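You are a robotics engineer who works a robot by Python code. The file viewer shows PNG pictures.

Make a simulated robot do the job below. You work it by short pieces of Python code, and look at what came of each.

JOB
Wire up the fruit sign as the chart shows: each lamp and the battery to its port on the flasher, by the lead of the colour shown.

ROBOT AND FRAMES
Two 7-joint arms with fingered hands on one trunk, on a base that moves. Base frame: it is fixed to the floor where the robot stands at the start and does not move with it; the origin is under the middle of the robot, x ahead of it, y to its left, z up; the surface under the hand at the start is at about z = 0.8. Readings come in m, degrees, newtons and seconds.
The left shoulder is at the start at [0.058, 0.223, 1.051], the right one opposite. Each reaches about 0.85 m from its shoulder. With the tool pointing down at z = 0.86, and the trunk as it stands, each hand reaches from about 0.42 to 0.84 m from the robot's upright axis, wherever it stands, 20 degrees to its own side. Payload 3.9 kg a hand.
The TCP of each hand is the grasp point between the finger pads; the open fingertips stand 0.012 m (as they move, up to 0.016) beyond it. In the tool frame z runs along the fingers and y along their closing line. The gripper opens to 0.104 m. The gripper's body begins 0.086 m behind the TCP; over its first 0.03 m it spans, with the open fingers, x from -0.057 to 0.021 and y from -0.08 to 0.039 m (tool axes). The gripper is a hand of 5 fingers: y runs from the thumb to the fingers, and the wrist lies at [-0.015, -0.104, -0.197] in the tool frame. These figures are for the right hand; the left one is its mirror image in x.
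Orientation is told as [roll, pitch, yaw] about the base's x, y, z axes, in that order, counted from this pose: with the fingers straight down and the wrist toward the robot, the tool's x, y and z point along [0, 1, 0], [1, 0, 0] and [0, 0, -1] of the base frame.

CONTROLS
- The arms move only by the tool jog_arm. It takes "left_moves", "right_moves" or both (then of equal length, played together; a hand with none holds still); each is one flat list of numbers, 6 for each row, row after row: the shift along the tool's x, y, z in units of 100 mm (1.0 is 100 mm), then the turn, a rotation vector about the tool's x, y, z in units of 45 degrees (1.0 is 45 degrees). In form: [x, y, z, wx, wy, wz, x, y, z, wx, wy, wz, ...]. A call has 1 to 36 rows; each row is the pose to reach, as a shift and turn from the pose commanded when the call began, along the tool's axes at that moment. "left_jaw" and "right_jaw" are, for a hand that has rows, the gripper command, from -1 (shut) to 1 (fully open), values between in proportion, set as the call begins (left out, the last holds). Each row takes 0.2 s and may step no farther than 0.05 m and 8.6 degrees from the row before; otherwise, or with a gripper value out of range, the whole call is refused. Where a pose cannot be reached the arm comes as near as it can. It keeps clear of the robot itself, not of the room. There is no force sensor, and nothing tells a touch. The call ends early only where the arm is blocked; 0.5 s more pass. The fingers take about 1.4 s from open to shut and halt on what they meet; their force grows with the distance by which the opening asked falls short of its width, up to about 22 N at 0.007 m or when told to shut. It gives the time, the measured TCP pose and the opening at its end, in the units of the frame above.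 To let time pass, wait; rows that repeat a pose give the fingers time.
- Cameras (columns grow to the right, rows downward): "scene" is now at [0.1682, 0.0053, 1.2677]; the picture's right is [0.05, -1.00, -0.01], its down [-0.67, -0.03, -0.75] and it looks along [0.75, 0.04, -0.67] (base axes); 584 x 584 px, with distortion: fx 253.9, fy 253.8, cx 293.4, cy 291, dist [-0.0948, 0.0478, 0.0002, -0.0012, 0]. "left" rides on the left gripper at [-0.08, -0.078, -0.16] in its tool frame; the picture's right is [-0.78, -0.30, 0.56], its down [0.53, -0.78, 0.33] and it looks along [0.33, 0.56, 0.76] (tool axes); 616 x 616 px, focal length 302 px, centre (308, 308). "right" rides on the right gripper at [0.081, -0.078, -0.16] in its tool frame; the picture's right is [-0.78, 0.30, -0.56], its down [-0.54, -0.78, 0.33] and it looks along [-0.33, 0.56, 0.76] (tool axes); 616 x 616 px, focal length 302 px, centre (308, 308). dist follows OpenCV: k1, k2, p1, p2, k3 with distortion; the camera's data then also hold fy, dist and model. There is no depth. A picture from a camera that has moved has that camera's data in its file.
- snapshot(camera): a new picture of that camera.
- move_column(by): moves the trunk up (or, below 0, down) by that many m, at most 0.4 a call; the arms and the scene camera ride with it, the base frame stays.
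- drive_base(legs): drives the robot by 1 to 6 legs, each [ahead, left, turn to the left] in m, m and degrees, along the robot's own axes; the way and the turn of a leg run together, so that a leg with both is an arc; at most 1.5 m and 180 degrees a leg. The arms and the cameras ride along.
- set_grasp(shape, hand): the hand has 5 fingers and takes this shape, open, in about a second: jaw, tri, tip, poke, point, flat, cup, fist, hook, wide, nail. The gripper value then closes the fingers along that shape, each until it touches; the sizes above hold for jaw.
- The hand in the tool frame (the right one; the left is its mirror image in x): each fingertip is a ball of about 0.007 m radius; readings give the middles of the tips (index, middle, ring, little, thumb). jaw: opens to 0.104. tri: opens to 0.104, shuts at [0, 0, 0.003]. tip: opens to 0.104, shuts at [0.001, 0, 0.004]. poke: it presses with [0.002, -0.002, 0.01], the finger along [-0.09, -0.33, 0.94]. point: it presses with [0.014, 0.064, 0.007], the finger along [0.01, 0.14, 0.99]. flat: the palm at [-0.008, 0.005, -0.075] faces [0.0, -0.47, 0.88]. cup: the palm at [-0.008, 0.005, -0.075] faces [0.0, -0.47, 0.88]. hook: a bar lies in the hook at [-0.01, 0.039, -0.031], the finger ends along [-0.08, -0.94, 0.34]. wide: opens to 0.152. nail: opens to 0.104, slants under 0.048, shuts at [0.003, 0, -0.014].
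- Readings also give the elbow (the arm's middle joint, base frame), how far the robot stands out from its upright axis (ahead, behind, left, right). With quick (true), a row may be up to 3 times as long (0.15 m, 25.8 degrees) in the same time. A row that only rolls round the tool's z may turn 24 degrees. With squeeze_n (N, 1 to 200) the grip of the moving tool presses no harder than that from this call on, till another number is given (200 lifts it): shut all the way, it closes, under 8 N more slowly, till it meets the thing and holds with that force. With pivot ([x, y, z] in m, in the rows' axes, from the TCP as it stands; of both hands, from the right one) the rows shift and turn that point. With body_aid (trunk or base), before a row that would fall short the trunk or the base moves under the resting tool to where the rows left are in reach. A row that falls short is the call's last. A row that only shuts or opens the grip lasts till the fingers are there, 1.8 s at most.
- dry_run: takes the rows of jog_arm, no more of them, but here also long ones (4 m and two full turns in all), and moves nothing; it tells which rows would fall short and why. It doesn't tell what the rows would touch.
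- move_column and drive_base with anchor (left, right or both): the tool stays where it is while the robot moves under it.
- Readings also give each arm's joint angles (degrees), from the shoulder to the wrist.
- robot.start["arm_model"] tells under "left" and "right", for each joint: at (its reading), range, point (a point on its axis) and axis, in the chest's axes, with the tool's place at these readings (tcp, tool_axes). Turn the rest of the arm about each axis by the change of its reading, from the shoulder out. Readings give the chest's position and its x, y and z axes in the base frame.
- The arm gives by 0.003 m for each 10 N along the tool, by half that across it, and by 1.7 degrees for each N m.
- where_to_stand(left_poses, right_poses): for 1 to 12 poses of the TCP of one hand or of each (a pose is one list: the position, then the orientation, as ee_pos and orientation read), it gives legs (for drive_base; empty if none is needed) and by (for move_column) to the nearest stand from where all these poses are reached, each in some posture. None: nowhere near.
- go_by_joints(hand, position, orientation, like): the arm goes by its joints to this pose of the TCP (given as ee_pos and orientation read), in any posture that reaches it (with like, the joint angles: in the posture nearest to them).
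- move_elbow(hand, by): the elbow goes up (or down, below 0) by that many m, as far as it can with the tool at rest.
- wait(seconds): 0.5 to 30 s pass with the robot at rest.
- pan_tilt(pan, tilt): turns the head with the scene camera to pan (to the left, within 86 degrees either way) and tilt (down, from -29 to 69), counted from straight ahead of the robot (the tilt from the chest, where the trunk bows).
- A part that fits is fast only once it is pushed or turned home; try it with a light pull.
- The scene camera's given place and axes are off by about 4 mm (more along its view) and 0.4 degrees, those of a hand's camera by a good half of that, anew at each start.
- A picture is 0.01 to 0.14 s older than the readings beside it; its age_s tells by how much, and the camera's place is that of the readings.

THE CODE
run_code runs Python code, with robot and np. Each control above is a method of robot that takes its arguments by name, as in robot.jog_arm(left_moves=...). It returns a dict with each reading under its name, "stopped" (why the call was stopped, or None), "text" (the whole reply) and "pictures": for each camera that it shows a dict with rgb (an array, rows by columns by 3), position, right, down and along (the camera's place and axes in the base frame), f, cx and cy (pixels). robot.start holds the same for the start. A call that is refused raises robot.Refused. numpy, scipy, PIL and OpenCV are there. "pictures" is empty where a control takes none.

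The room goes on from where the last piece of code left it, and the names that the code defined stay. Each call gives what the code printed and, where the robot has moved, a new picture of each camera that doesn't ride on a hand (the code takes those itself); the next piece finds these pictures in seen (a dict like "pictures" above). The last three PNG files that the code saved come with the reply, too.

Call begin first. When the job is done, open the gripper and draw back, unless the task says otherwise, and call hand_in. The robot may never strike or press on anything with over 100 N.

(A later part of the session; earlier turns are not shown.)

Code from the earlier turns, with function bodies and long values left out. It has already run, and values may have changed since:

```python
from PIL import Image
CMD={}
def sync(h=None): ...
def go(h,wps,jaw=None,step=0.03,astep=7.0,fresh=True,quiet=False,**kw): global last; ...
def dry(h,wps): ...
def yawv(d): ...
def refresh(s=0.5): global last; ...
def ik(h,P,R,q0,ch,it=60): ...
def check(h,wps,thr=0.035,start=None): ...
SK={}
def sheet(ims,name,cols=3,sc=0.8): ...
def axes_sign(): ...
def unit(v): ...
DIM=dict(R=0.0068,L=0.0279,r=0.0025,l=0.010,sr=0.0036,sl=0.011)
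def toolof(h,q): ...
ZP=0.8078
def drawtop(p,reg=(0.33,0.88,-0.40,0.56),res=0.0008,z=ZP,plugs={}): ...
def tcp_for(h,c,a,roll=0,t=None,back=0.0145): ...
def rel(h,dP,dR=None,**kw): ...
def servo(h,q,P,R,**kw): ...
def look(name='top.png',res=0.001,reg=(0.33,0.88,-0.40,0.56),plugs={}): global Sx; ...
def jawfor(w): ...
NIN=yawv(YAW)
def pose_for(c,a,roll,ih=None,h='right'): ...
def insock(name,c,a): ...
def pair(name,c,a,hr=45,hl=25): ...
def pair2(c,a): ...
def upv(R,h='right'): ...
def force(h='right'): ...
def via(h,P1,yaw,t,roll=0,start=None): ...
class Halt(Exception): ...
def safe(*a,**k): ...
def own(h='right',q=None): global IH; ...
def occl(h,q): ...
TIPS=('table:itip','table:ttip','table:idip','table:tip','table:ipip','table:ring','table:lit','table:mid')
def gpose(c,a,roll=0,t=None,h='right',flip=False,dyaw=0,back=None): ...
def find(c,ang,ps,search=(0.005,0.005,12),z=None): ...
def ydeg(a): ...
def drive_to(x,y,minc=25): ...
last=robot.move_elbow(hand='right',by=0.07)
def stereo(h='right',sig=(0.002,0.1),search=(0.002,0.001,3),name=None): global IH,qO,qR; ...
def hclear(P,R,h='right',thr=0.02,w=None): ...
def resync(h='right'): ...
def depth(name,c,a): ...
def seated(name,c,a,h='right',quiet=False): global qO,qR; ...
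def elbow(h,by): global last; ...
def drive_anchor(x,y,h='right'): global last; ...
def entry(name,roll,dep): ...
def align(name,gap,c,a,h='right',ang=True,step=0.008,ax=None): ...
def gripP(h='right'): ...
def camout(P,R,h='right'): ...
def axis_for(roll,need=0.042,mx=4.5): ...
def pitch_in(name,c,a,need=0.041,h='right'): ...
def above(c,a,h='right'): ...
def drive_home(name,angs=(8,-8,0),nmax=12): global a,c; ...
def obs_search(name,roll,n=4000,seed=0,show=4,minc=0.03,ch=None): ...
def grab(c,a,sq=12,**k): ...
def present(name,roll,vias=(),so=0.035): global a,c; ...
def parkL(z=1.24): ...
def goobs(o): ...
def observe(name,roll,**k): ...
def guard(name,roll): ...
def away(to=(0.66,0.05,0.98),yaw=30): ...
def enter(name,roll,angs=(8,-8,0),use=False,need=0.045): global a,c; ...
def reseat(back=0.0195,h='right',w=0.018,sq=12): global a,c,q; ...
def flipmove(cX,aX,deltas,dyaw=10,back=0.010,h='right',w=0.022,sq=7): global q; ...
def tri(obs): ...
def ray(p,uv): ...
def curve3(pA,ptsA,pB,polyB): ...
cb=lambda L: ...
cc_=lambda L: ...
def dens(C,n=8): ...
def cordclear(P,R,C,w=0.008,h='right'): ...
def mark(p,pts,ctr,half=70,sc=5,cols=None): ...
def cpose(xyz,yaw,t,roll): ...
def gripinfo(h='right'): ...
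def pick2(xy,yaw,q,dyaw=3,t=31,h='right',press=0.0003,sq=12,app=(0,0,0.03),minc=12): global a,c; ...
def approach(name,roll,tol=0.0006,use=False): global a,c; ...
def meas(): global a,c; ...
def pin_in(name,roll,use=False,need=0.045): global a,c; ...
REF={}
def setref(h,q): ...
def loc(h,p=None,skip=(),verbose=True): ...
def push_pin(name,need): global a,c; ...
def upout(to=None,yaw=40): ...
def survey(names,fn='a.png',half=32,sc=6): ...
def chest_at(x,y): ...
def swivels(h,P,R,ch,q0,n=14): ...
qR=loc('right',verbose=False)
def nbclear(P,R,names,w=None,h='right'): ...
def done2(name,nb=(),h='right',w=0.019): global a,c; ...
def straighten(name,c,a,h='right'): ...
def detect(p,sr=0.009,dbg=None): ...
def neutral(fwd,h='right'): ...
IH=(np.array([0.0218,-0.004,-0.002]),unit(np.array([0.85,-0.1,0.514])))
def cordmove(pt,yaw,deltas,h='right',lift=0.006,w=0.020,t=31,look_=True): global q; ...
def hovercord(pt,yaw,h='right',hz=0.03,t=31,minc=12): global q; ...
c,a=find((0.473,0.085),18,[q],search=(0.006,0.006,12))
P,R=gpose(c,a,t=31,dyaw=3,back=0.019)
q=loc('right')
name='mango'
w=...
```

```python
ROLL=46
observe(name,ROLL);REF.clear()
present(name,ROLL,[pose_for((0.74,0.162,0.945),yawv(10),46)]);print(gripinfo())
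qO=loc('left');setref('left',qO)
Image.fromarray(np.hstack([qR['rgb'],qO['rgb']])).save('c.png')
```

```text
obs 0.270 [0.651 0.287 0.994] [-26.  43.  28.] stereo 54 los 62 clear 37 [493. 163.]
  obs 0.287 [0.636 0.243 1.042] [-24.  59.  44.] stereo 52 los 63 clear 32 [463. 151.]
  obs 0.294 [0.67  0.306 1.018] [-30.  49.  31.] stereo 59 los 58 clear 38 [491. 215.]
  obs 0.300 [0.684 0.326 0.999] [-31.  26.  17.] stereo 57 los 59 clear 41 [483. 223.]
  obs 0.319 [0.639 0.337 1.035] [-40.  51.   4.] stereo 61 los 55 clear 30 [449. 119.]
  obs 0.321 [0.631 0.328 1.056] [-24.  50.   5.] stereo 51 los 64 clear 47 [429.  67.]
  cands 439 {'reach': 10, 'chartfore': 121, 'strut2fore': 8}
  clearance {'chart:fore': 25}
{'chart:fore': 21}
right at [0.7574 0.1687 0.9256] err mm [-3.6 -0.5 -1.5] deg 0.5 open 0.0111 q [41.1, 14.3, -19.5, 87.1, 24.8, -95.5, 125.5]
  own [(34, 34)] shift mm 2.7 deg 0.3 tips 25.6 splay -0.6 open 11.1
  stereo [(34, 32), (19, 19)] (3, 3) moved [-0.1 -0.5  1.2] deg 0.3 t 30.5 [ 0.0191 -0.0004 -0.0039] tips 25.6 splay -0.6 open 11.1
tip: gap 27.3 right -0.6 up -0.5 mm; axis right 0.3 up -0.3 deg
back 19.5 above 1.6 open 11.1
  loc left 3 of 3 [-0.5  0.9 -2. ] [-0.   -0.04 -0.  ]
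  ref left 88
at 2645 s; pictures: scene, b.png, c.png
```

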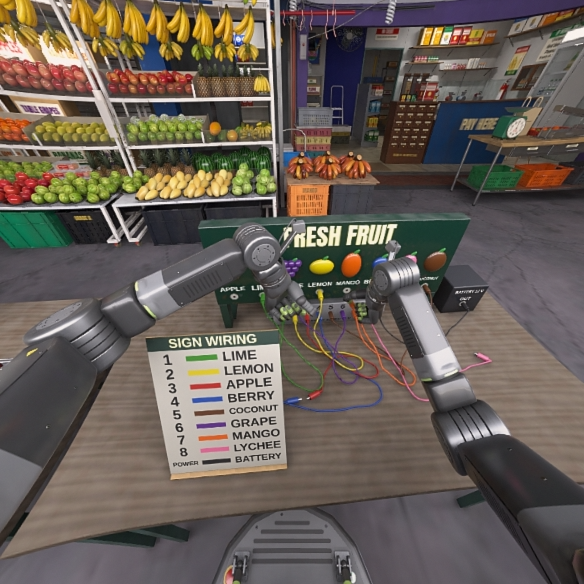

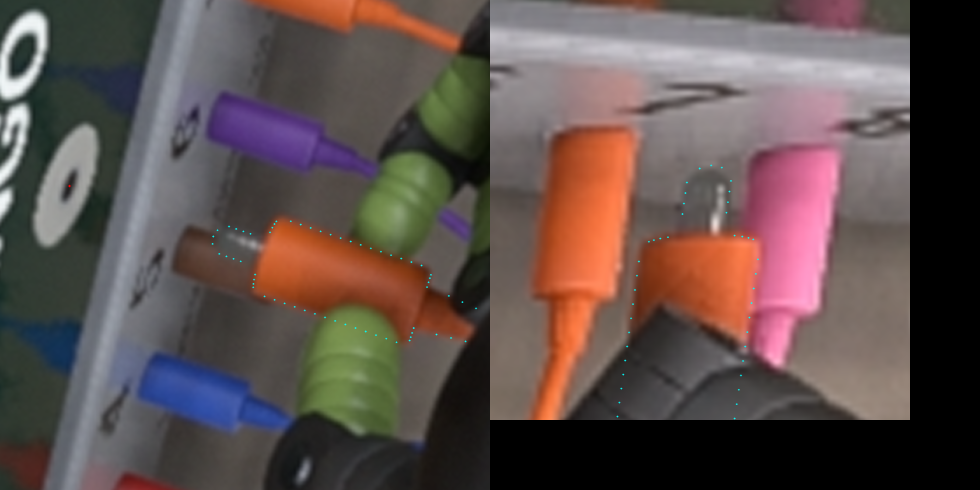

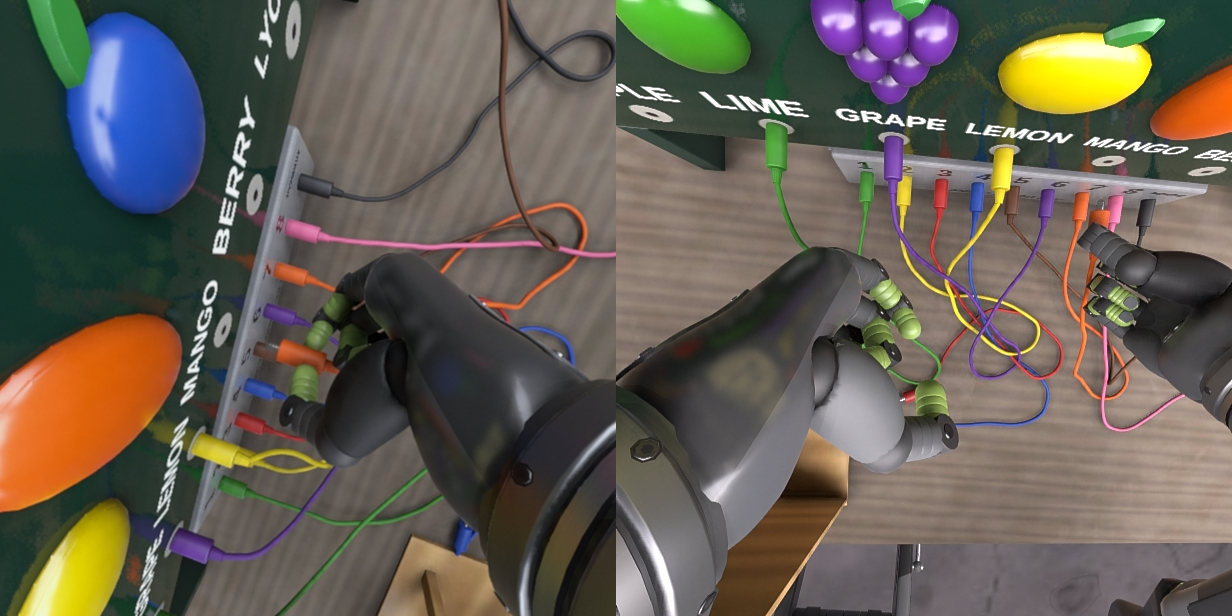

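```python
ROLL=57
present(name,ROLL,so=0.03);print(gripinfo())
pin_in(name,ROLL,need=0.040)
print(hclear(*toolof('right',qR)))
```

```text
right at [0.764  0.1705 0.9304] err mm [-1.7 -0.4  0. ] deg 0.2 open 0.0111 q [40.1, 13.6, -13.0, 84.0, 32.7, -92.5, 123.0]
  own [(34, 33)] shift mm 0.2 deg 0.2 tips 25.6 splay -0.6 open 11.1
  stereo [(34, 34), (35, 34)] (2, 162) moved [-0.1 -0.1  0.1] deg 0.1 t 30.2 [ 0.0192 -0.0005 -0.0039] tips 25.6 splay -0.6 open 11.1
tip: gap 21.6 right -0.8 up 1.8 mm; axis right 0.1 up -0.2 deg
back 19.5 above 1.6 open 11.1
  entry clearance {'sign:itip': 18, 'sign:ttip': 20}
  stereo [(35, 30), (27, 20)] (2, 122) moved [ 0.1 -0.   0.6] deg 3.8 t 27.6 [ 0.0195 -0.001  -0.0041] tips 25.6 splay -0.6 open 11.1
   tip: gap 7.7 right -0.1 up -0.4 mm; axis right 2.6 up 4.9 deg back 19.6 above 2.2 open 11.1
  stereo [(34, 32), (36, 23)] (1, 140) moved [-0.   0.4 -1.5] deg 3.4 t 29.5 [ 0.0188  0.     -0.0031] tips 25.6 splay -0.6 open 11.1
   tip: gap 4.4 right -0.5 up -0.5 mm; axis right 4.4 up -0.1 deg back 19.6 above 2.7 open 11.1
  stereo [(35, 34), (24, 13)] (1, 150) moved [ 0.3 -0.8  1.6] deg 7.8 t 22.9 [ 0.0198 -0.0009 -0.0043] tips 25.6 splay -0.6 open 11.1
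   tip: gap 2.7 right 2.1 up 1.5 mm; axis right 5.7 up 8.2 deg back 19.7 above 3.4 open 11.1
  stereo [(34, 33), (36, 34)] (1, 158) moved [-0.4  0.2 -0.7] deg 8.6 t 30.3 [ 0.0192 -0.0005 -0.004 ] tips 25.6 splay -0.6 open 11.1
   tip: gap 2.8 right -1.6 up -1.8 mm; axis right 3.8 up -2.4 deg back 19.5 above 1.4 open 11.1
  stereo [(34, 31), (23, 13)] (1, 147) moved [ 0.3 -0.2  0.7] deg 7.1 t 24.1 [ 0.0198 -0.0009 -0.0044] tips 25.6 splay -0.6 open 11.1
   tip: gap 2.2 right 1.5 up 0.9 mm; axis right 5.1 up 7.0 deg back 19.6 above 2.9 open 11.1
  stereo [(34, 32), (36, 32)] (1, 148) moved [-0.3  0.5 -1. ] deg 7.1 t 30.2 [ 0.019  -0.0003 -0.0038] tips 25.6 splay -0.6 open 11.1
   tip: gap 2.7 right -1.7 up -0.8 mm; axis right 3.8 up -1.1 deg back 19.4 above 1.7 open 11.1
Traceback (most recent call last):
  File "code355", line 3, in <module>
    pin_in(name,ROLL,need=0.040)
    ~~~~~~^^^^^^^^^^^^^^^^^^^^^^
  File "code296", line 5, in pin_in
    if not ok: sheet(ims,'a.png',2,0.8);raise Halt('not aligned')
                                        ^^^^^^^^^^^^^^^^^^^^^^^^^
Halt: not aligned
at 2656 s; pictures: scene, b.png, a.png
```

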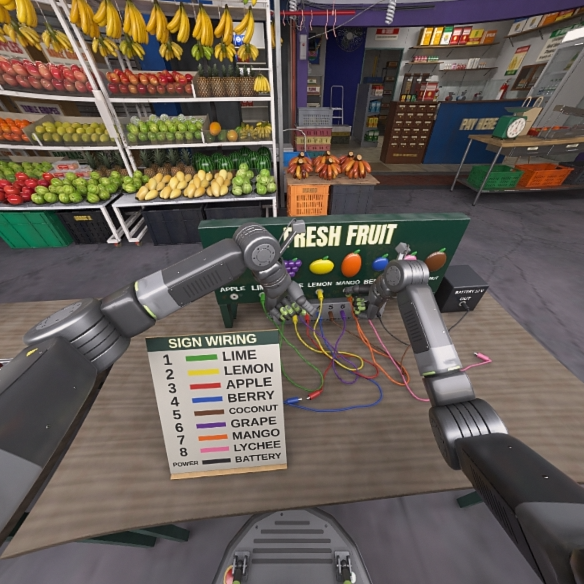

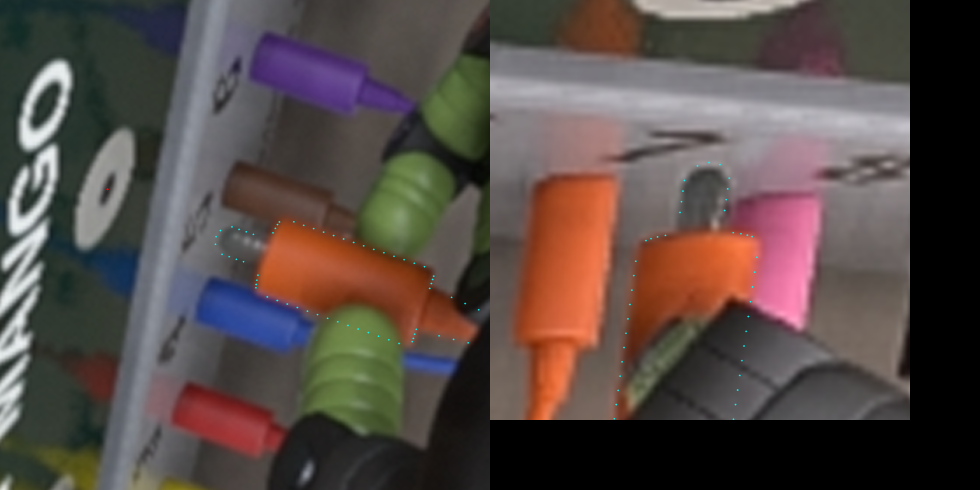

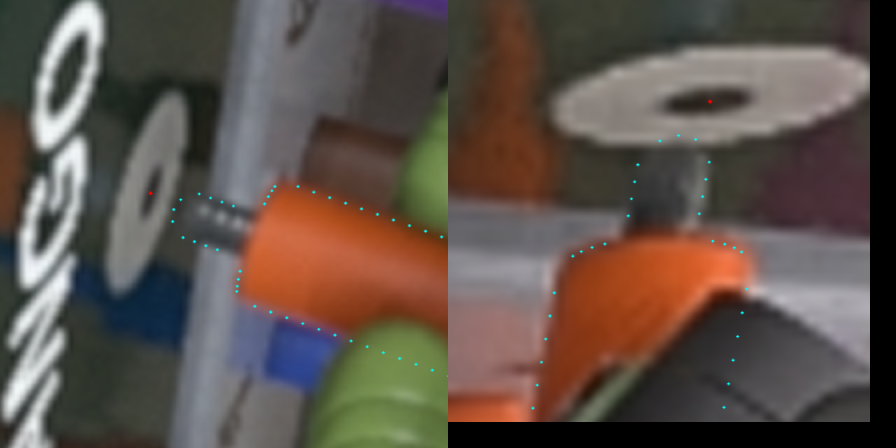

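```python
def approach(name,roll,tol=0.0006,use=True,first=True):
    global c,a
    if first:
        resync();P,R=entry(name,roll,0);go('right',[(P-NIN*0.008,R)],fresh=False,step=0.008,astep=4,quiet=True);refresh(.5)
    n,r,u=axes_sign()
    for k in range(6):
        c,a=stereo(search=None,sig=(0.0008,0.015),name=None if (use or k==0) else name);print('  ',insock(name,c,a),gripinfo());d=c+a*DIM['l']-SK[name]
        if above(c,a)>0.004 or last['right_opening']<0.0052: raise Halt('grip creeping')
        ax=axis_for(roll);e=np.hypot(d@r,d@u);ang=np.degrees(np.arccos(min(1,a@ax)))
        if k and e<tol*(1+.25*(k>2)+.3*(k>3)) and -d@n<0.005: return True
        align(name,0.004 if k==0 else 0.0035 if use else 0.0025,c,a,ang=ang>2,ax=ax);refresh(.5)
    return False
ok=approach(name,ROLL,first=False);sheet(pair(name,c,a,40,22),'a.png',2,0.8);print(ok)
```

```text
stereo [(34, 32), (35, 35)] (2, 157) moved [ 0.1  0.3 -0.4] deg 0.3 t 30.5 [ 0.0189 -0.0001 -0.0033] tips 25.6 splay -0.6 open 11.1
   tip: gap 2.2 right 0.7 up 0.1 mm; axis right 1.6 up 0.7 deg back 19.6 above 2.2 open 11.1
  stereo [(34, 34), (25, 15)] (2, 131) moved [ 0.2 -0.2  0.5] deg 5.0 t 26.2 [ 0.0192 -0.0004 -0.0036] tips 25.6 splay -0.6 open 11.1
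   tip: gap 3.9 right 0.5 up 0.6 mm; axis right 3.9 up 5.1 deg back 19.6 above 3.2 open 11.1
  stereo [(34, 34), (25, 16)] (2, 129) moved [-0. -0. -0.] deg 0.4 t 26.5 [ 0.0192 -0.0004 -0.0036] tips 25.6 splay -0.6 open 11.1
   tip: gap 3.7 right 0.1 up 0.5 mm; axis right 5.2 up 3.7 deg back 19.6 above 3.1 open 11.1
True
at 2658 s; pictures: scene, a.png
```

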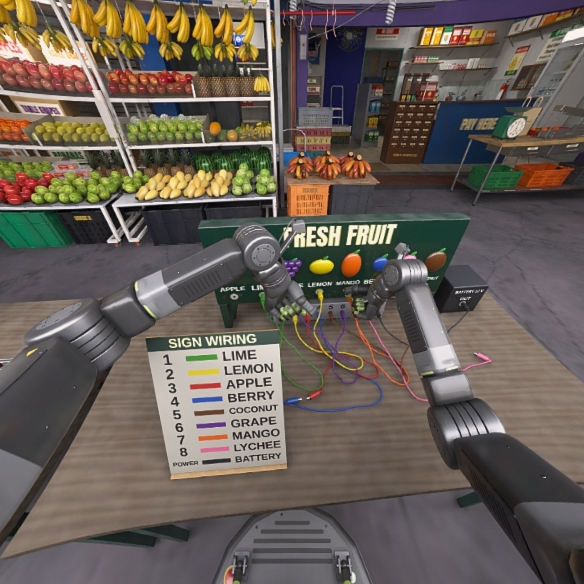

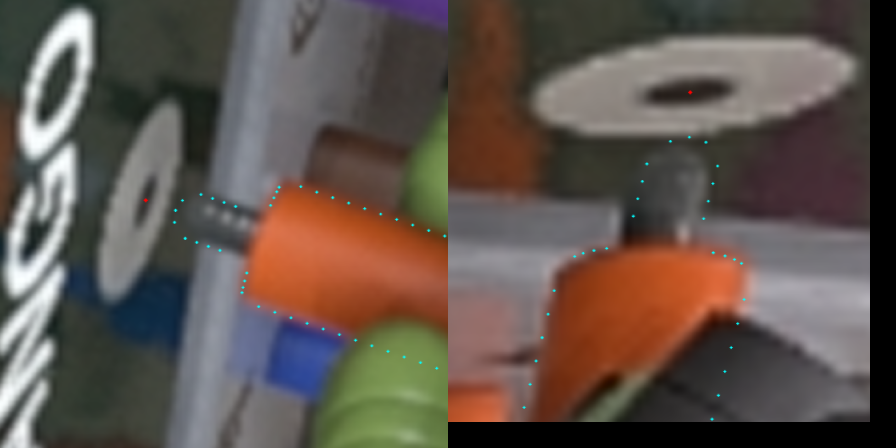

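```python
_occl0=occl
def occl(h,q):
    C,r=_occl0(h,q);r=list(r)
    for i in (5,6,7): r[i]+=0.003
    return C,r
IH=(np.array([0.0191,-0.0004,-0.0038]),unit(np.array([np.cos(np.radians(30.3)),IH[1][1],np.sin(np.radians(30.3))])))
ok=approach(name,ROLL,first=False);sheet(pair(name,c,a,40,22),'a.png',2,0.8);print(ok)
```

```text
stereo [(34, 34), (25, 25)] (2, 118) moved [ 0.   0.2 -0.3] deg 2.0 t 30.6 [ 0.019  -0.0003 -0.0035] tips 25.6 splay -0.6 open 11.1
   tip: gap 3.8 right -0.4 up -0.4 mm; axis right 2.8 up -0.1 deg back 19.6 above 1.9 open 11.1
  stereo [(34, 33), (25, 24)] (2, 3) moved [-0.  -0.2  0. ] deg 0.3 t 30.5 [ 0.019  -0.0003 -0.0036] tips 25.6 splay -0.6 open 11.1
   tip: gap 3.9 right -0.1 up -0.4 mm; axis right 3.1 up -0.3 deg back 19.5 above 1.8 open 11.1
True
at 2659 s; pictures: scene, a.png
```

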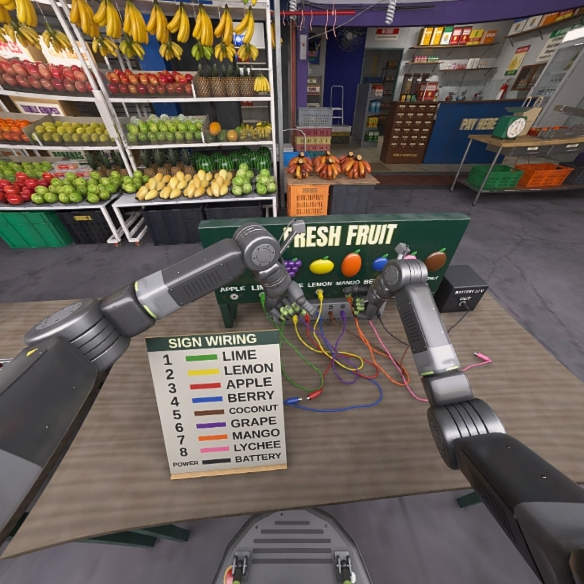

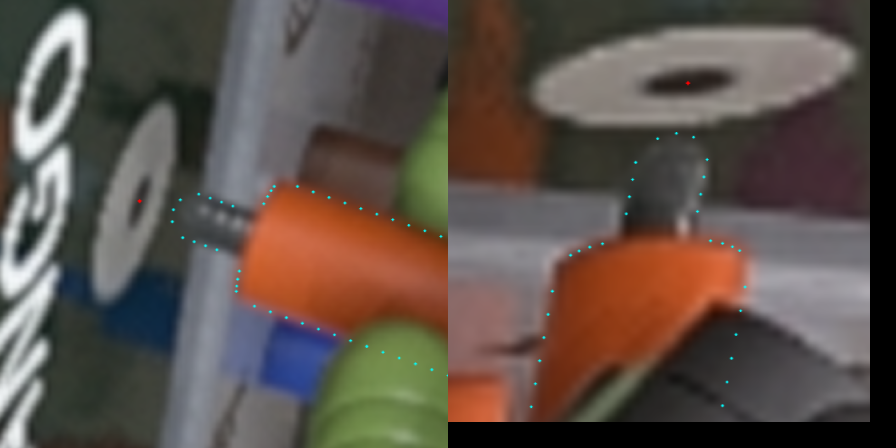

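```python
setref('left',qO)
def push_pin(name,need):
    global c,a
    gap=-depth(name,c,a)
    resync();rel('right',NIN*(gap+0.0028),step=0.002,quiet=True);refresh(.5)
    c,a=stereo(search=None,sig=(0.0012,0.05),name=name);print(insock(name,c,a),force(),gripinfo())
    sheet(pair(name,c,a,40,22),'b.png',2,0.7)
    if depth(name,c,a)<0.0013: raise Halt('pin not in')
    for k in range(2):
        pitch_in(name,c,a,need=need);c,a=seated(name,c,a)
        gp,P,R=gripP()
        if depth(name,c,a)<0.0013: raise Halt('pin came out')
        if above(c,a)>0.0045: raise Halt('grip creeping')
        if abs((c-a*0.02-SK[name])@upv(R))<0.001 and camout(P,R)-(0.0065-depth(name,c,a))>need-0.004: break
push_pin(name,0.040);sheet(pair2(c,a),'a.png',2,0.8)
```

```text
ref left 84
  stereo [(34, 28), (24, 13)] (1, 184) moved [-0.6 -0.9  0.4] deg 2.1 t 28.5 [ 0.019  -0.0002 -0.0048] tips 25.6 splay -0.6 open 11.2
tip: gap -1.8 right 0.1 up 0.0 mm; axis right 5.0 up 0.5 deg cmd-actual mm: fwd 0.4 up 0.9 side 0.4 | N fwd 3 up 4 side 2 back 18.9 above 1.5 open 11.2
   pitch_in: shift 2.2, +1.0 deg
   depth 2.3 axis r 1.5 u -1.0 [(35, 32), (23, 21)] grip back 19.4 above 1.1 tips 25.2 splay 0.9 open 10.7 cmd-actual mm: fwd -0.0 up 1.1 side -0.3
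at 2662 s; pictures: scene, b.png, a.png
```

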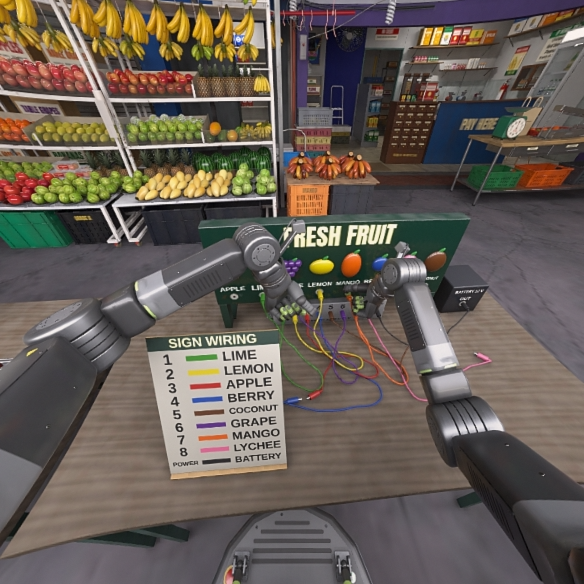

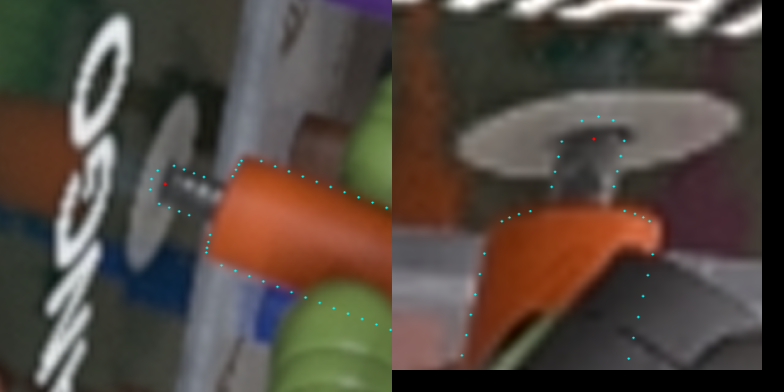

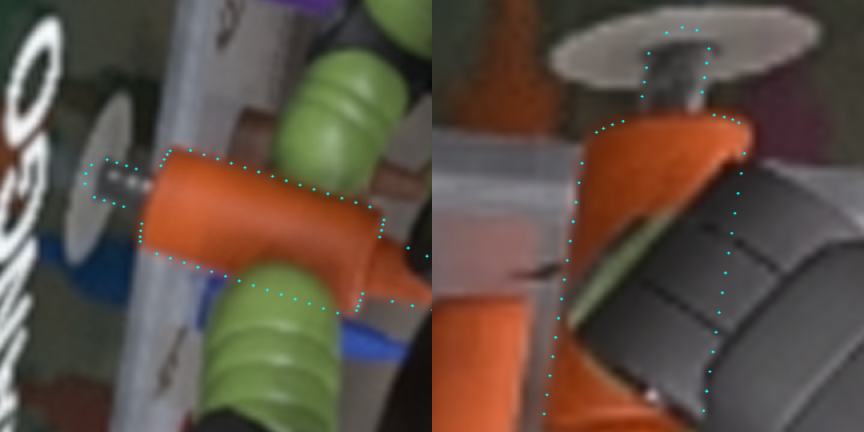

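```python
rel('right',[0,0,0],squeeze_n=11,quiet=True)
drive_home(name,(7,-7,0));print(hclear(*toolof('right',qR)))
sheet(pair2(c,a),'a.png',2,0.8)
```

```text
depth 3.8 axis r 0.4 u 1.0 [(32, 30), (30, 28)] grip back 18.8 above 1.4 tips 22.9 splay 1.2 open 8.9 cmd-actual mm: fwd 1.1 up 0.8 side -0.5 
   depth 5.2 axis r -1.0 u 1.4 [(34, 33), (29, 26)] grip back 18.2 above 1.6 tips 22.9 splay 1.2 open 8.8 cmd-actual mm: fwd 1.0 up 0.1 side -0.9 
   depth 5.9 axis r -1.1 u 0.2 [(33, 31), (29, 28)] grip back 18.2 above 2.0 tips 23.5 splay 2.4 open 9.6 cmd-actual mm: fwd 1.8 up -0.7 side -0.6 
   depth 6.4 axis r -0.6 u 2.1 [(32, 30), (29, 29)] grip back 17.6 above 1.9 tips 23.5 splay 2.4 open 9.7 cmd-actual mm: fwd 1.9 up -0.1 side -1.3 
   depth 7.5 axis r -0.1 u 0.6 [(31, 26), (27, 26)] grip back 17.0 above 1.1 tips 23.5 splay 2.4 open 9.7 cmd-actual mm: fwd 1.3 up 0.8 side -2.3 
   depth 8.8 axis r -0.6 u 0.6 [(30, 27), (27, 27)] grip back 16.4 above 1.2 tips 23.5 splay 2.4 open 9.7 cmd-actual mm: fwd 1.2 up 0.6 side -2.3 
   depth 9.8 axis r -1.8 u 0.6 [(30, 27), (32, 31)] grip back 15.9 above 2.4 tips 23.5 splay 2.4 open 9.7 cmd-actual mm: fwd 1.4 up -1.0 side -1.4 
   depth 10.4 axis r -0.3 u 0.0 [(29, 27), (32, 32)] grip back 15.2 above 2.2 tips 23.5 splay 2.4 open 9.7 cmd-actual mm: fwd 1.8 up -0.3 side -1.6 
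   depth 10.3 axis r -0.6 u 0.4 [(29, 27), (33, 30)] grip back 13.9 above 2.0 tips 23.5 splay 2.4 open 9.8 cmd-actual mm: fwd 1.8 up -0.2 side -2.2 
{'sign:itip': 5, 'sign:ttip': 6, 'lamps:tmcp': 10, 'lamps:tip': 10, 'flasher:idip': 19}
at 2693 s; pictures: scene, a.png
```

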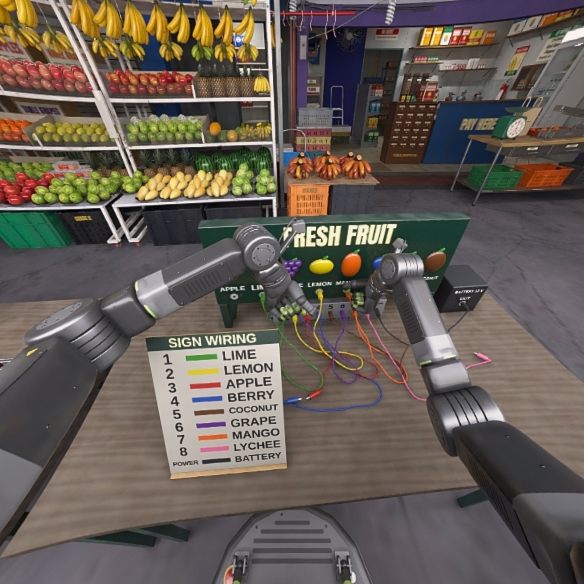

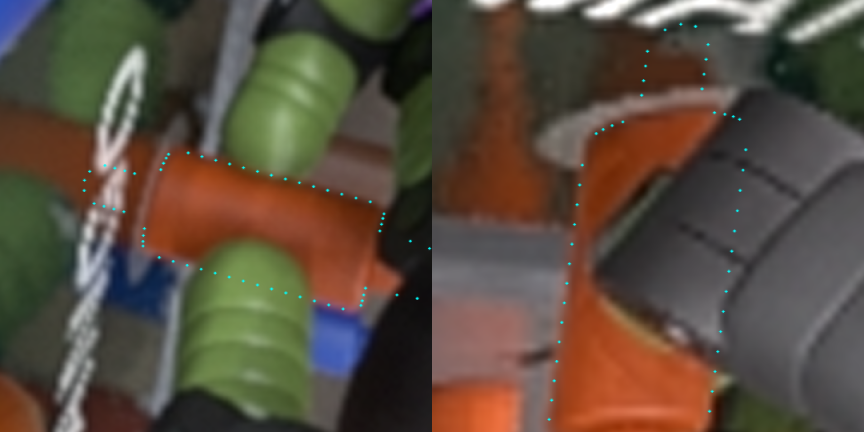

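```python
done2(name,('lemon',))
P,R=CMD['right'];n,r,u=axes_sign()
safe('right',[(P-n*0.02+u*0.01+r*0.01,R),(P-n*0.05+u*0.025+r*0.04,R)],fresh=False,step=0.012,minc=3,jaw=jawfor(0.028));refresh(.5)
survey(['mango','lemon'],'b.png')
safe('right',via('right',(0.55,-0.05,1.02),60,31,0),step=0.025,minc=12)
parkL()
look(res=0.0006,reg=(0.36,0.86,-0.15,0.42))
```

```text
way out 0 20
   depth 10.1 axis r 0.7 u 2.3 [(38, 34), (50, 50)] grip back 27.4 above 24.0 tips 36.4 splay 0.1 open 20.6 cmd-actual mm: fwd -0.4 up 0.6 side -0.2 
  clearance {'sign:itip': 30, 'lamps:tip': 20, 'in_mango:itip': 21}
right at [0.7422 0.1109 0.969 ] err mm [0.6 0.5 1. ] deg 0.3 open 0.0279 q [38.8, 21.5, -9.0, 92.0, 39.4, -97.4, 126.6]
mango 10.0 r 0.2 u 2.5 2 161
lemon 10.2 r -0.1 u 0.5 2 175
right at [ 0.5491 -0.0491  1.0168] err mm [-0.9  0.9 -3.2] deg 0.4 open 0.0279 q [-9.5, 53.0, 29.1, 128.7, 57.1, -76.8, 57.0]
  clearance {'chart:fore': 31}
left at [0.5969 0.4893 1.2393] err mm [-1.8  4.3 -0.7] deg 0.2 open 0.0288 q [78.7, 47.5, -40.4, 87.7, 116.6, -98.0, 88.0]
at 2707 s; pictures: scene, a.png, b.png, top.png
```

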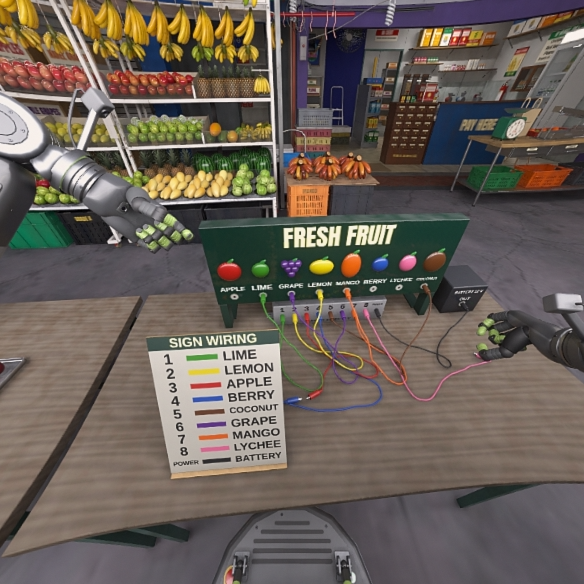

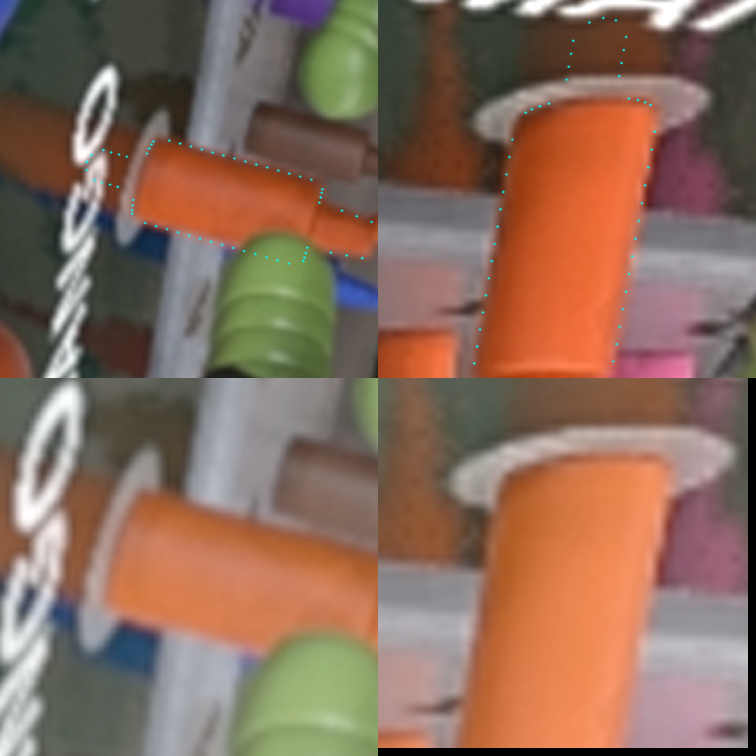

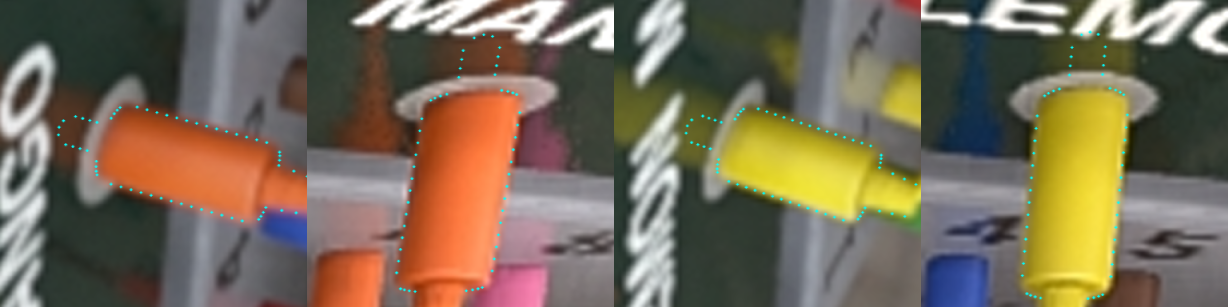

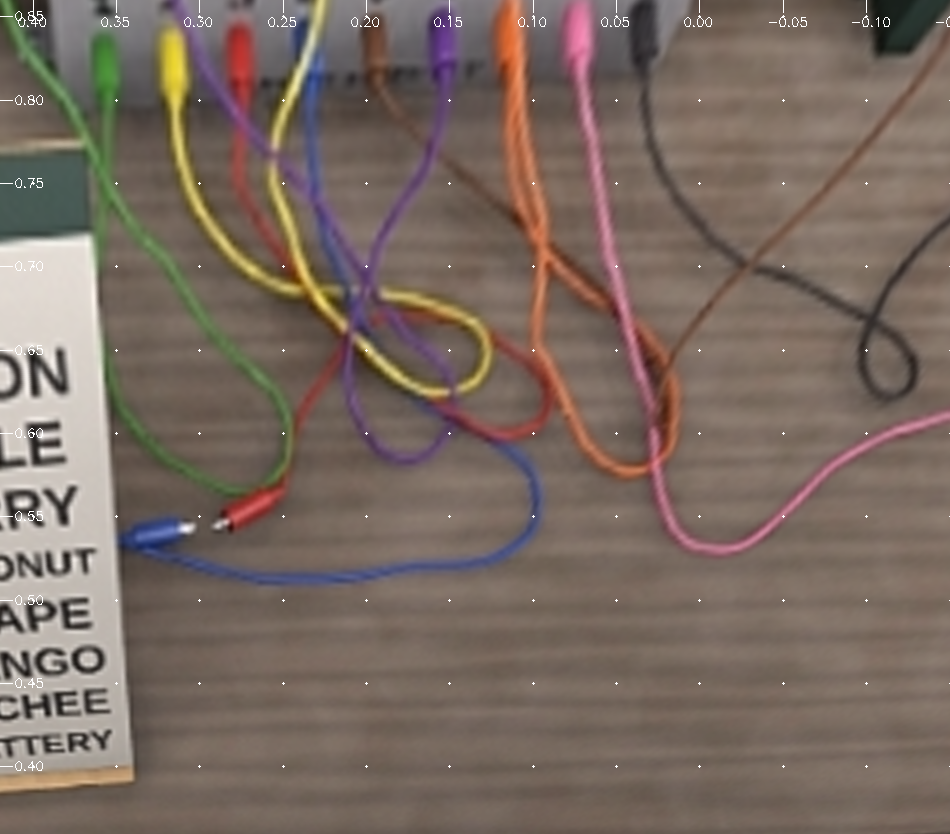

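```python
elbow('right',0.05);sync()
hovercord((0.513,0.226),88)
print(last['right_joint angles'])
```

```text
elbow [0.1363, -0.1812, 1.0591] [-17.3, 60.8, 30.8, 128.6, 59.6, -69.1, 62.3] None {}
  clearance {'table:itip': 28}
right at [0.5126 0.2306 0.826 ] err mm [-0.6 -0.6  2.3] deg 0.5 open 0.0223 q [0.0, 36.6, -30.7, 125.9, 21.2, -56.6, 57.8]
[0.0, 36.6, -30.7, 125.9, 21.2, -56.6, 57.8]
at 2712 s; pictures: scene, a.png
```

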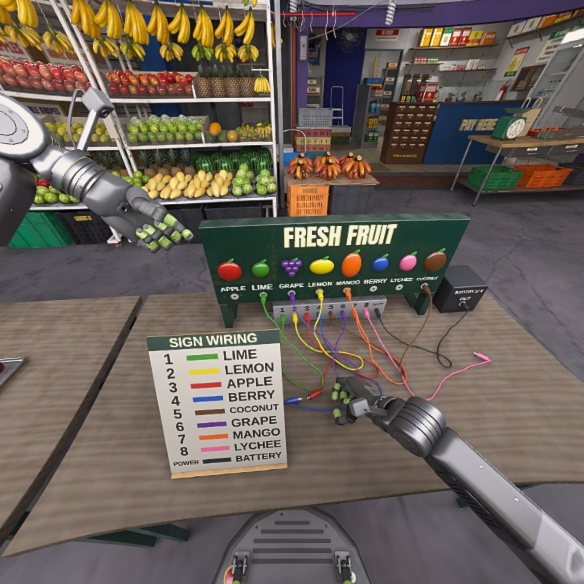

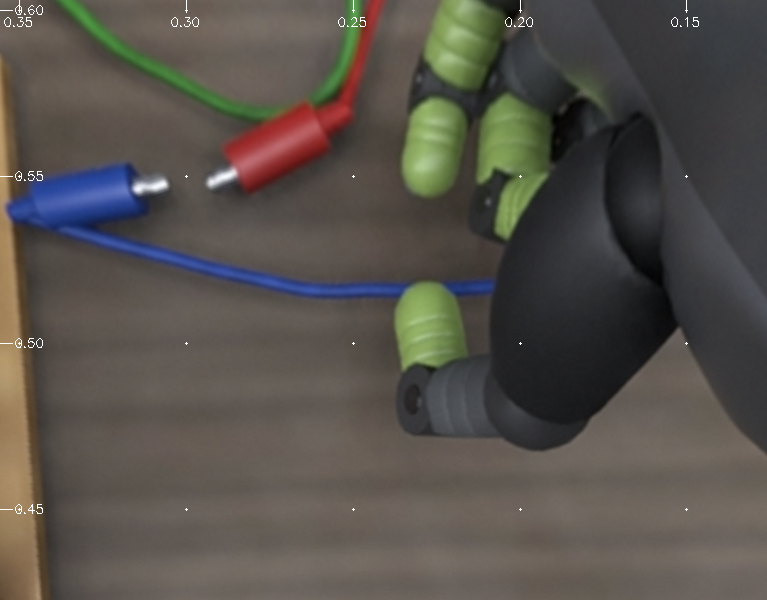

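```python
def cordpinch(pt,yaw,h='right',w=0.020,t=31):
    global q
    pt=np.array([pt[0],pt[1],ZP]);P,R=tcp_for(h,pt,yawv(yaw),0,t,0)
    q=loc(h,verbose=False);servo(h,q,P+[0,0,0.006],R,step=0.008,quiet=True,jaw=jawfor(w));q=loc(h,verbose=False)
    servo(h,q,P+[0,0,-0.0005],R,step=0.003,quiet=True);q=loc(h,verbose=False);ims=[mark(q,[pt-[0,0,0.005]],pt,70,4)]
    rel(h,[0,0,0],jaw=-1,squeeze_n=6,quiet=True);refresh(1.0)
    for i in range(2): rel(h,[0,0,0.007],quiet=True)
    q=loc(h,verbose=False);ims.append(mark(q,[],pt,70,4));sheet(ims,'p.png',2,0.7)
cordpinch((0.5158,0.228),90)
w=[cpose((0.485,0.215,0.84),85,31,0),cpose((0.465,0.195,0.89),90,31,0),cpose((0.455,0.175,0.965),95,31,0)]
safe('right',w,step=0.01,astep=4,fresh=False);refresh(1.5)
q=loc('right',verbose=False);Image.fromarray(q['rgb']).save('b.png')
```

```text
NOT MOVED right {} 0.0098 [ -1.  59. -15. 144.  49. -60.  59.] right hand would fall short: row 3 (row 3: joint 4 at its end (1 is at the shoulder); short by 0.036 m and 2.0 degrees; the last pose is in reach with the trunk moved by 0.05 m; with body_aid the robot looks for a place from which the rows are in reach)
Traceback (most recent call last):
  File "code362", line 11, in <module>
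    safe('right',w,step=0.01,astep=4,fresh=False);refresh(1.5)
    ~~~~^^^^^^^^^^^^^^^^^^^^^^^^^^^^^^^^^^^^^^^^^
  File "code62", line 5, in safe
    if not _safe(*a,**k): raise Halt('move not made or stopped')
                          ^^^^^^^^^^^^^^^^^^^^^^^^^^^^^^^^^^^^^^
Halt: move not made or stopped
at 2718 s; pictures: scene, p.png
```

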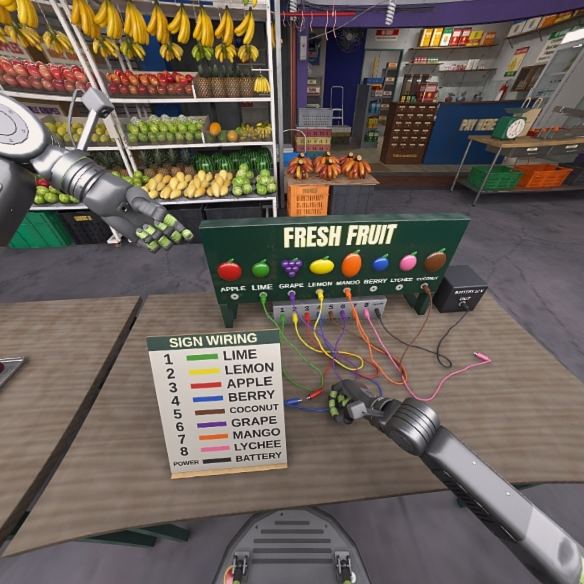

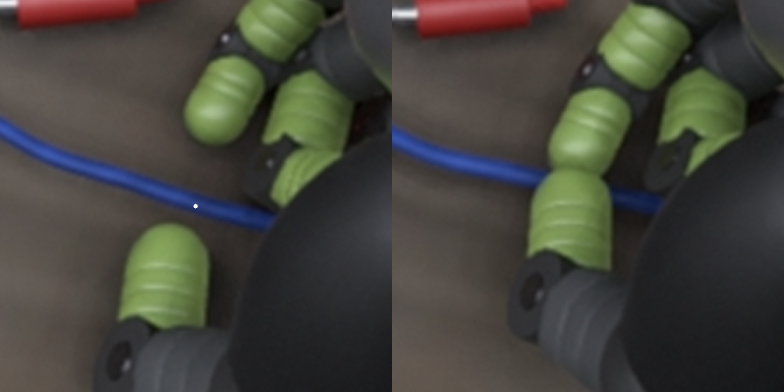

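```python
safe('right',w[:1],step=0.01,astep=4,fresh=False)
drive_anchor(0.075,0.33)
safe('right',w[1:],step=0.01,astep=4);refresh(1.5)
q=loc('right',verbose=False);Image.fromarray(q['rgb']).save('b.png')
```

```text
clearance {'table:itip': 21}
right at [0.485  0.2194 0.8275] err mm [-0.5 -0.8  1.6] deg 0.5 open 0.0001 q [-6.8, 38.6, -28.3, 131.0, 16.9, -56.2, 61.6]
base [0.0729, 0.3285, -0.7] None {} {'table:itip': 33} [8.2, 33.4, -30.6, 117.6, 24.7, -57.7, 56.4]
right at [0.4557 0.1809 0.9495] err mm [ 1.2  0.7 -1.4] deg 0.3 open 0.0001 q [16.0, 48.5, -21.6, 131.8, 50.7, -67.8, 53.1]
at 2727 s; pictures: scene, b.png
```

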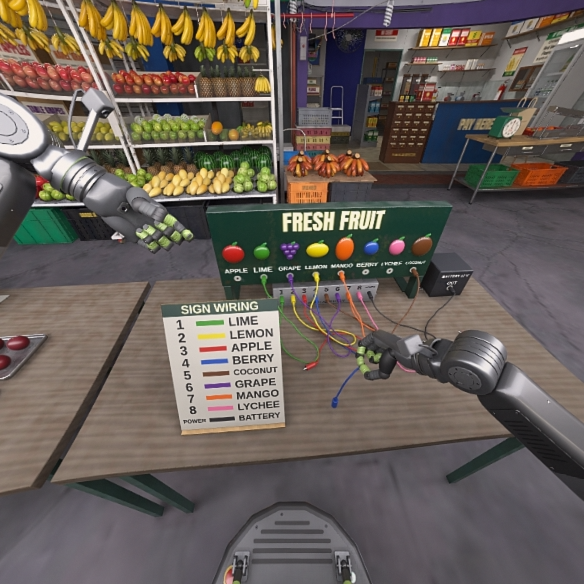

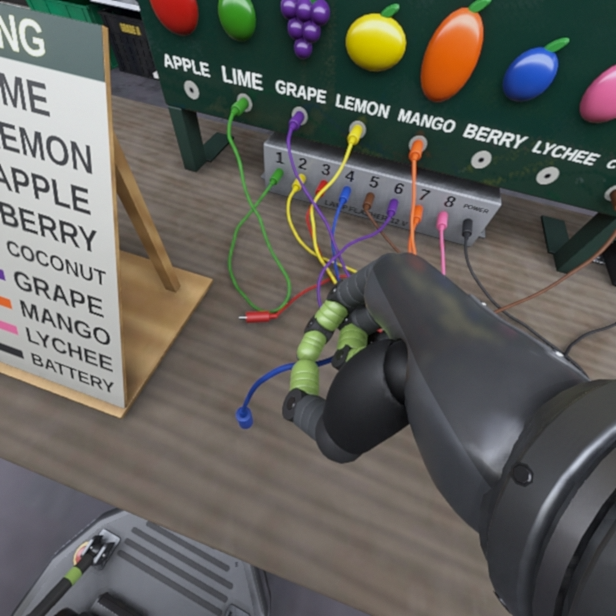

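```python
w=[cpose((0.455,0.168,0.94),95,31,0),cpose((0.457,0.135,0.905),95,31,0),cpose((0.46,0.105,0.865),95,31,0),cpose((0.462,0.085,0.82),95,31,0)]
safe('right',w,step=0.007,astep=4,fresh=False,allow=TIPS);refresh(.7)
rel('right',[0,0,0],jaw=jawfor(0.028),quiet=True);refresh(.5);rel('right',[0,0,0.06],step=0.012,quiet=True);refresh(.5)
q=loc('right',verbose=False);Image.fromarray(drawtop(q,(0.36,0.66,0.0,0.36),res=0.0005)).save('a.png')
```

```text
clearance {'table:itip': 10, 'table:palm': 28}
right at [0.4626 0.0906 0.8058] err mm [ 1.1  0.4 -0.1] deg 0.3 open 0.0001 q [-0.6, 54.5, -21.3, 109.9, 61.9, -38.7, 26.6]
at 2738 s; pictures: scene, a.png
```

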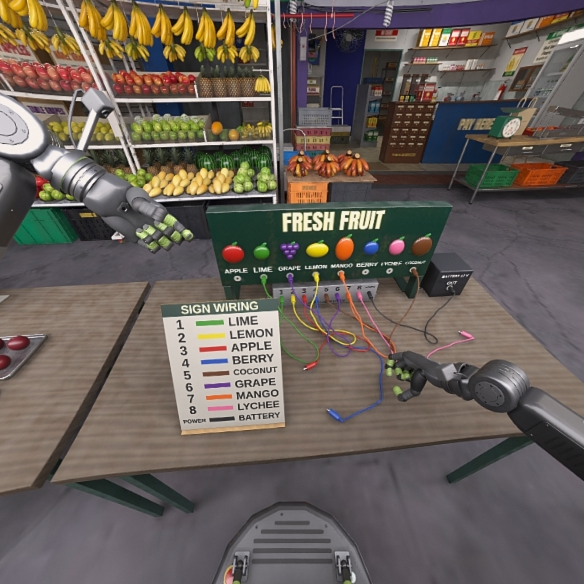

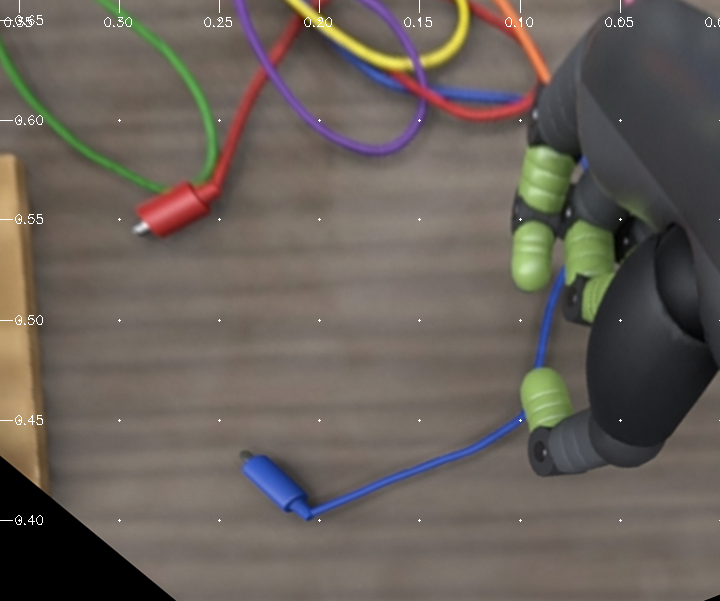

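```python
c,a=find((0.429,0.233),46,[q],search=(0.006,0.006,12));BACK=0.021
P,R=gpose(c,a,t=31,dyaw=3)
w=via('right',P+[0,0,0.05],ydeg(a)+3,31,0)
print(check('right',w+[(P,R)]));t_=dry('right',w+[(P,R)]);print(t_[:200])
if not t_.startswith('every'): drive_to(0.02,0.33)
safe('right',w,step=0.025,jaw=jawfor(0.028))
q=loc('right')
pick2(c[:2],ydeg(a),q,sq=8,press=0.0007)
```

```text
found [0.4278 0.2327 0.8078] yaw 46.9 [(49, 48)]
({'table:itip': -2, 'table:palm': 16}, np.float64(0.0001), array([-15.,  14., -31., 125., -26., -68.,  86.]))
every row is in reach
right fingertips at the last pose, as now bent (base frame): [[0.429, 0.204, 0.806], [0.393, 0.199, 0.829], [0.379, 0.187, 0.829], [0.369, 0.177, 0.828], [0.395, 0.231, 0.808]]
right at [0.4159 0.2225 0.843 ] err mm [-0.9  1.1 -0.7] deg 0.4 open 0.0279 q [-12.7, 11.9, -30.1, 133.5, -23.8, -77.4, 79.9]
  loc right 0 of 0 [0. 0. 0.] [0. 0. 0.]
found [0.4232 0.2349 0.8078] yaw 46.6 [(30, 24)]
  clearance {'table:itip': 12, 'table:palm': 30}
right at [0.414  0.2226 0.808 ] err mm [ 1.9 -1.   0.3] deg 0.3 open 0.0279 q [-15.4, 13.0, -30.7, 128.2, -26.8, -70.1, 84.5]
  plug [0.4237 0.2354 0.8078] 46.6 [(40, 39)] n 0
  plug [0.4243 0.2348 0.8078] 46.2 [(46, 45)] n 0
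  tool err before closing [0.2 0.3 1.1]
  refit [0.4229 0.2369 0.8078] 48.2 [(36, 34)] (array([ 0.0206, -0.0013, -0.0028]), array([0.8556, 0.0173, 0.5173]))
  tool err closed [0.2 0.2 1.1] tips 24.8 splay 0.0 open 9.6
  own [(35, 35)] shift mm 0.1 deg 0.2 tips 24.8 splay 0.0 open 9.3
back 20.7 above 0.7 open 9.3 [ 0.0207 -0.0014 -0.0028]
at 2750 s; pictures: scene, p.png
```

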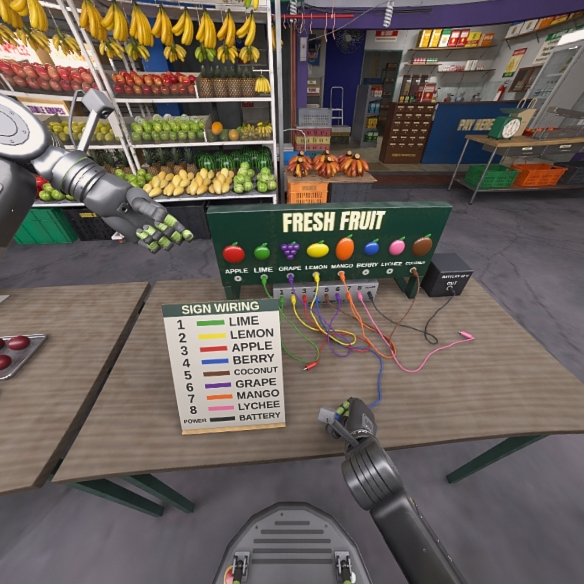

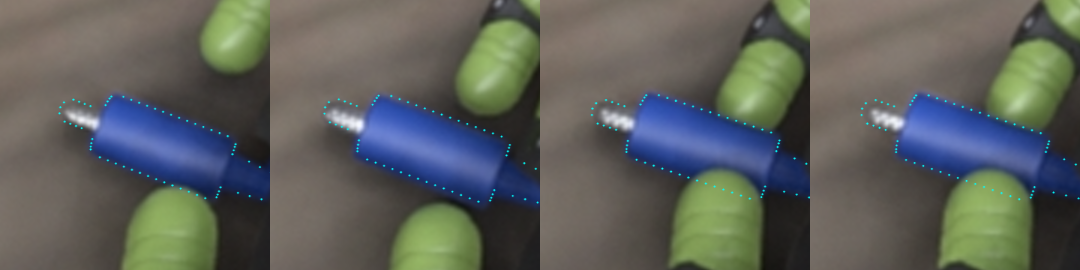

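```python
name='berry';ROLL=52
safe('right',[pose_for((0.44,0.225,0.86),yawv(46),0),pose_for((0.50,0.18,0.90),yawv(40),5),pose_for((0.56,0.13,0.925),yawv(32),15)],step=0.015,astep=5,fresh=False);im=own();print(gripinfo())
for ro in (38,46,54,62): print(ro,hclear(*entry(name,ro,0.0104)))
for bx,by in ((0.17,0.30),(0.17,0.20),(0.17,0.10)):
    print('base',bx,by)
    try: o=obs_search(name,ROLL,show=4,ch=chest_at(bx,by))
    except Exception as e: print(e)
    ch=chest_at(bx,by);P,R=entry(name,ROLL,0.0104);q_,e=ik('right',P,R,[40,15,-15,85,30,-92,123],ch,100);print('   right',np.round(q_),round(e,4))
```

```text
clearance {'table:itip': 26}
right at [0.5448 0.1213 0.9131] err mm [-0.5 -1.5  1.1] deg 0.2 open 0.0093 q [16.7, 13.0, -10.3, 120.3, 2.8, -100.0, 82.9]
  own [(35, 32)] shift mm 0.1 deg 0.3 tips 24.8 splay 0.0 open 9.3
back 20.7 above 0.8 open 9.3
38 {'sign:itip': 12, 'sign:ttip': 14}
46 {'sign:itip': 12, 'sign:ttip': 14}
54 {'sign:itip': 12, 'sign:ttip': 14}
62 {'sign:itip': 12, 'sign:ttip': 14}
base 0.17 0.3
  obs 0.294 [0.689 0.244 0.999] [-31.  26.  17.] stereo 63 los 59 clear 38 [483. 223.]
  obs 0.309 [0.611 0.191 1.025] [-26.  48.  46.] stereo 60 los 61 clear 33 [517. 175.]
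  obs 0.313 [0.644 0.22  1.014] [-26.  26.  18.] stereo 56 los 64 clear 47 [452. 172.]
  obs 0.320 [0.617 0.209 1.029] [-30.  40.  24.] stereo 58 los 63 clear 33 [460. 143.]
  cands 530 {'reach': 88, 'chartfore': 111, 'strut2fore': 6}
   right [ 43.  17. -14.  77.  31. -89. 119.] 0.0
base 0.17 0.2
  obs 0.294 [0.689 0.244 0.999] [-31.  26.  17.] stereo 63 los 59 clear 40 [483. 223.]
  obs 0.307 [0.669 0.176 1.027] [-32.  27.   7.] stereo 50 los 68 clear 35 [369. 200.]
  obs 0.309 [0.611 0.191 1.025] [-26.  48.  46.] stereo 60 los 61 clear 40 [517. 175.]
  obs 0.313 [0.626 0.178 1.006] [-30.  26.  37.] stereo 52 los 67 clear 58 [469. 202.]
  cands 530 {'chartfore': 178, 'strutfore': 2, 'reach': 2, 'strut2fore': 2}
   right [ 45.   8. -20.  77.  24. -89. 128.] 0.0001
base 0.17 0.1
  obs 0.251 [0.639 0.165 0.982] [-23.  41.  35.] stereo 53 los 66 clear 38 [479. 137.]
  obs 0.264 [0.657 0.205 0.994] [-26.  43.  28.] stereo 60 los 62 clear 37 [493. 163.]
  obs 0.274 [0.592 0.11  0.965] [-37.  42.  41.] stereo 54 los 66 clear 36 [477. 106.]
  obs 0.281 [0.642 0.161 1.042] [-24.  59.  44.] stereo 58 los 63 clear 44 [463. 151.]
  cands 530 {'chartfore': 115, 'strutfore': 3, 'armttip/palm2': 1, 'armitip/palm2': 1}
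   right [ 48.  -2. -27.  72.  19. -86. 136.] 0.0
at 2754 s; pictures: scene
```

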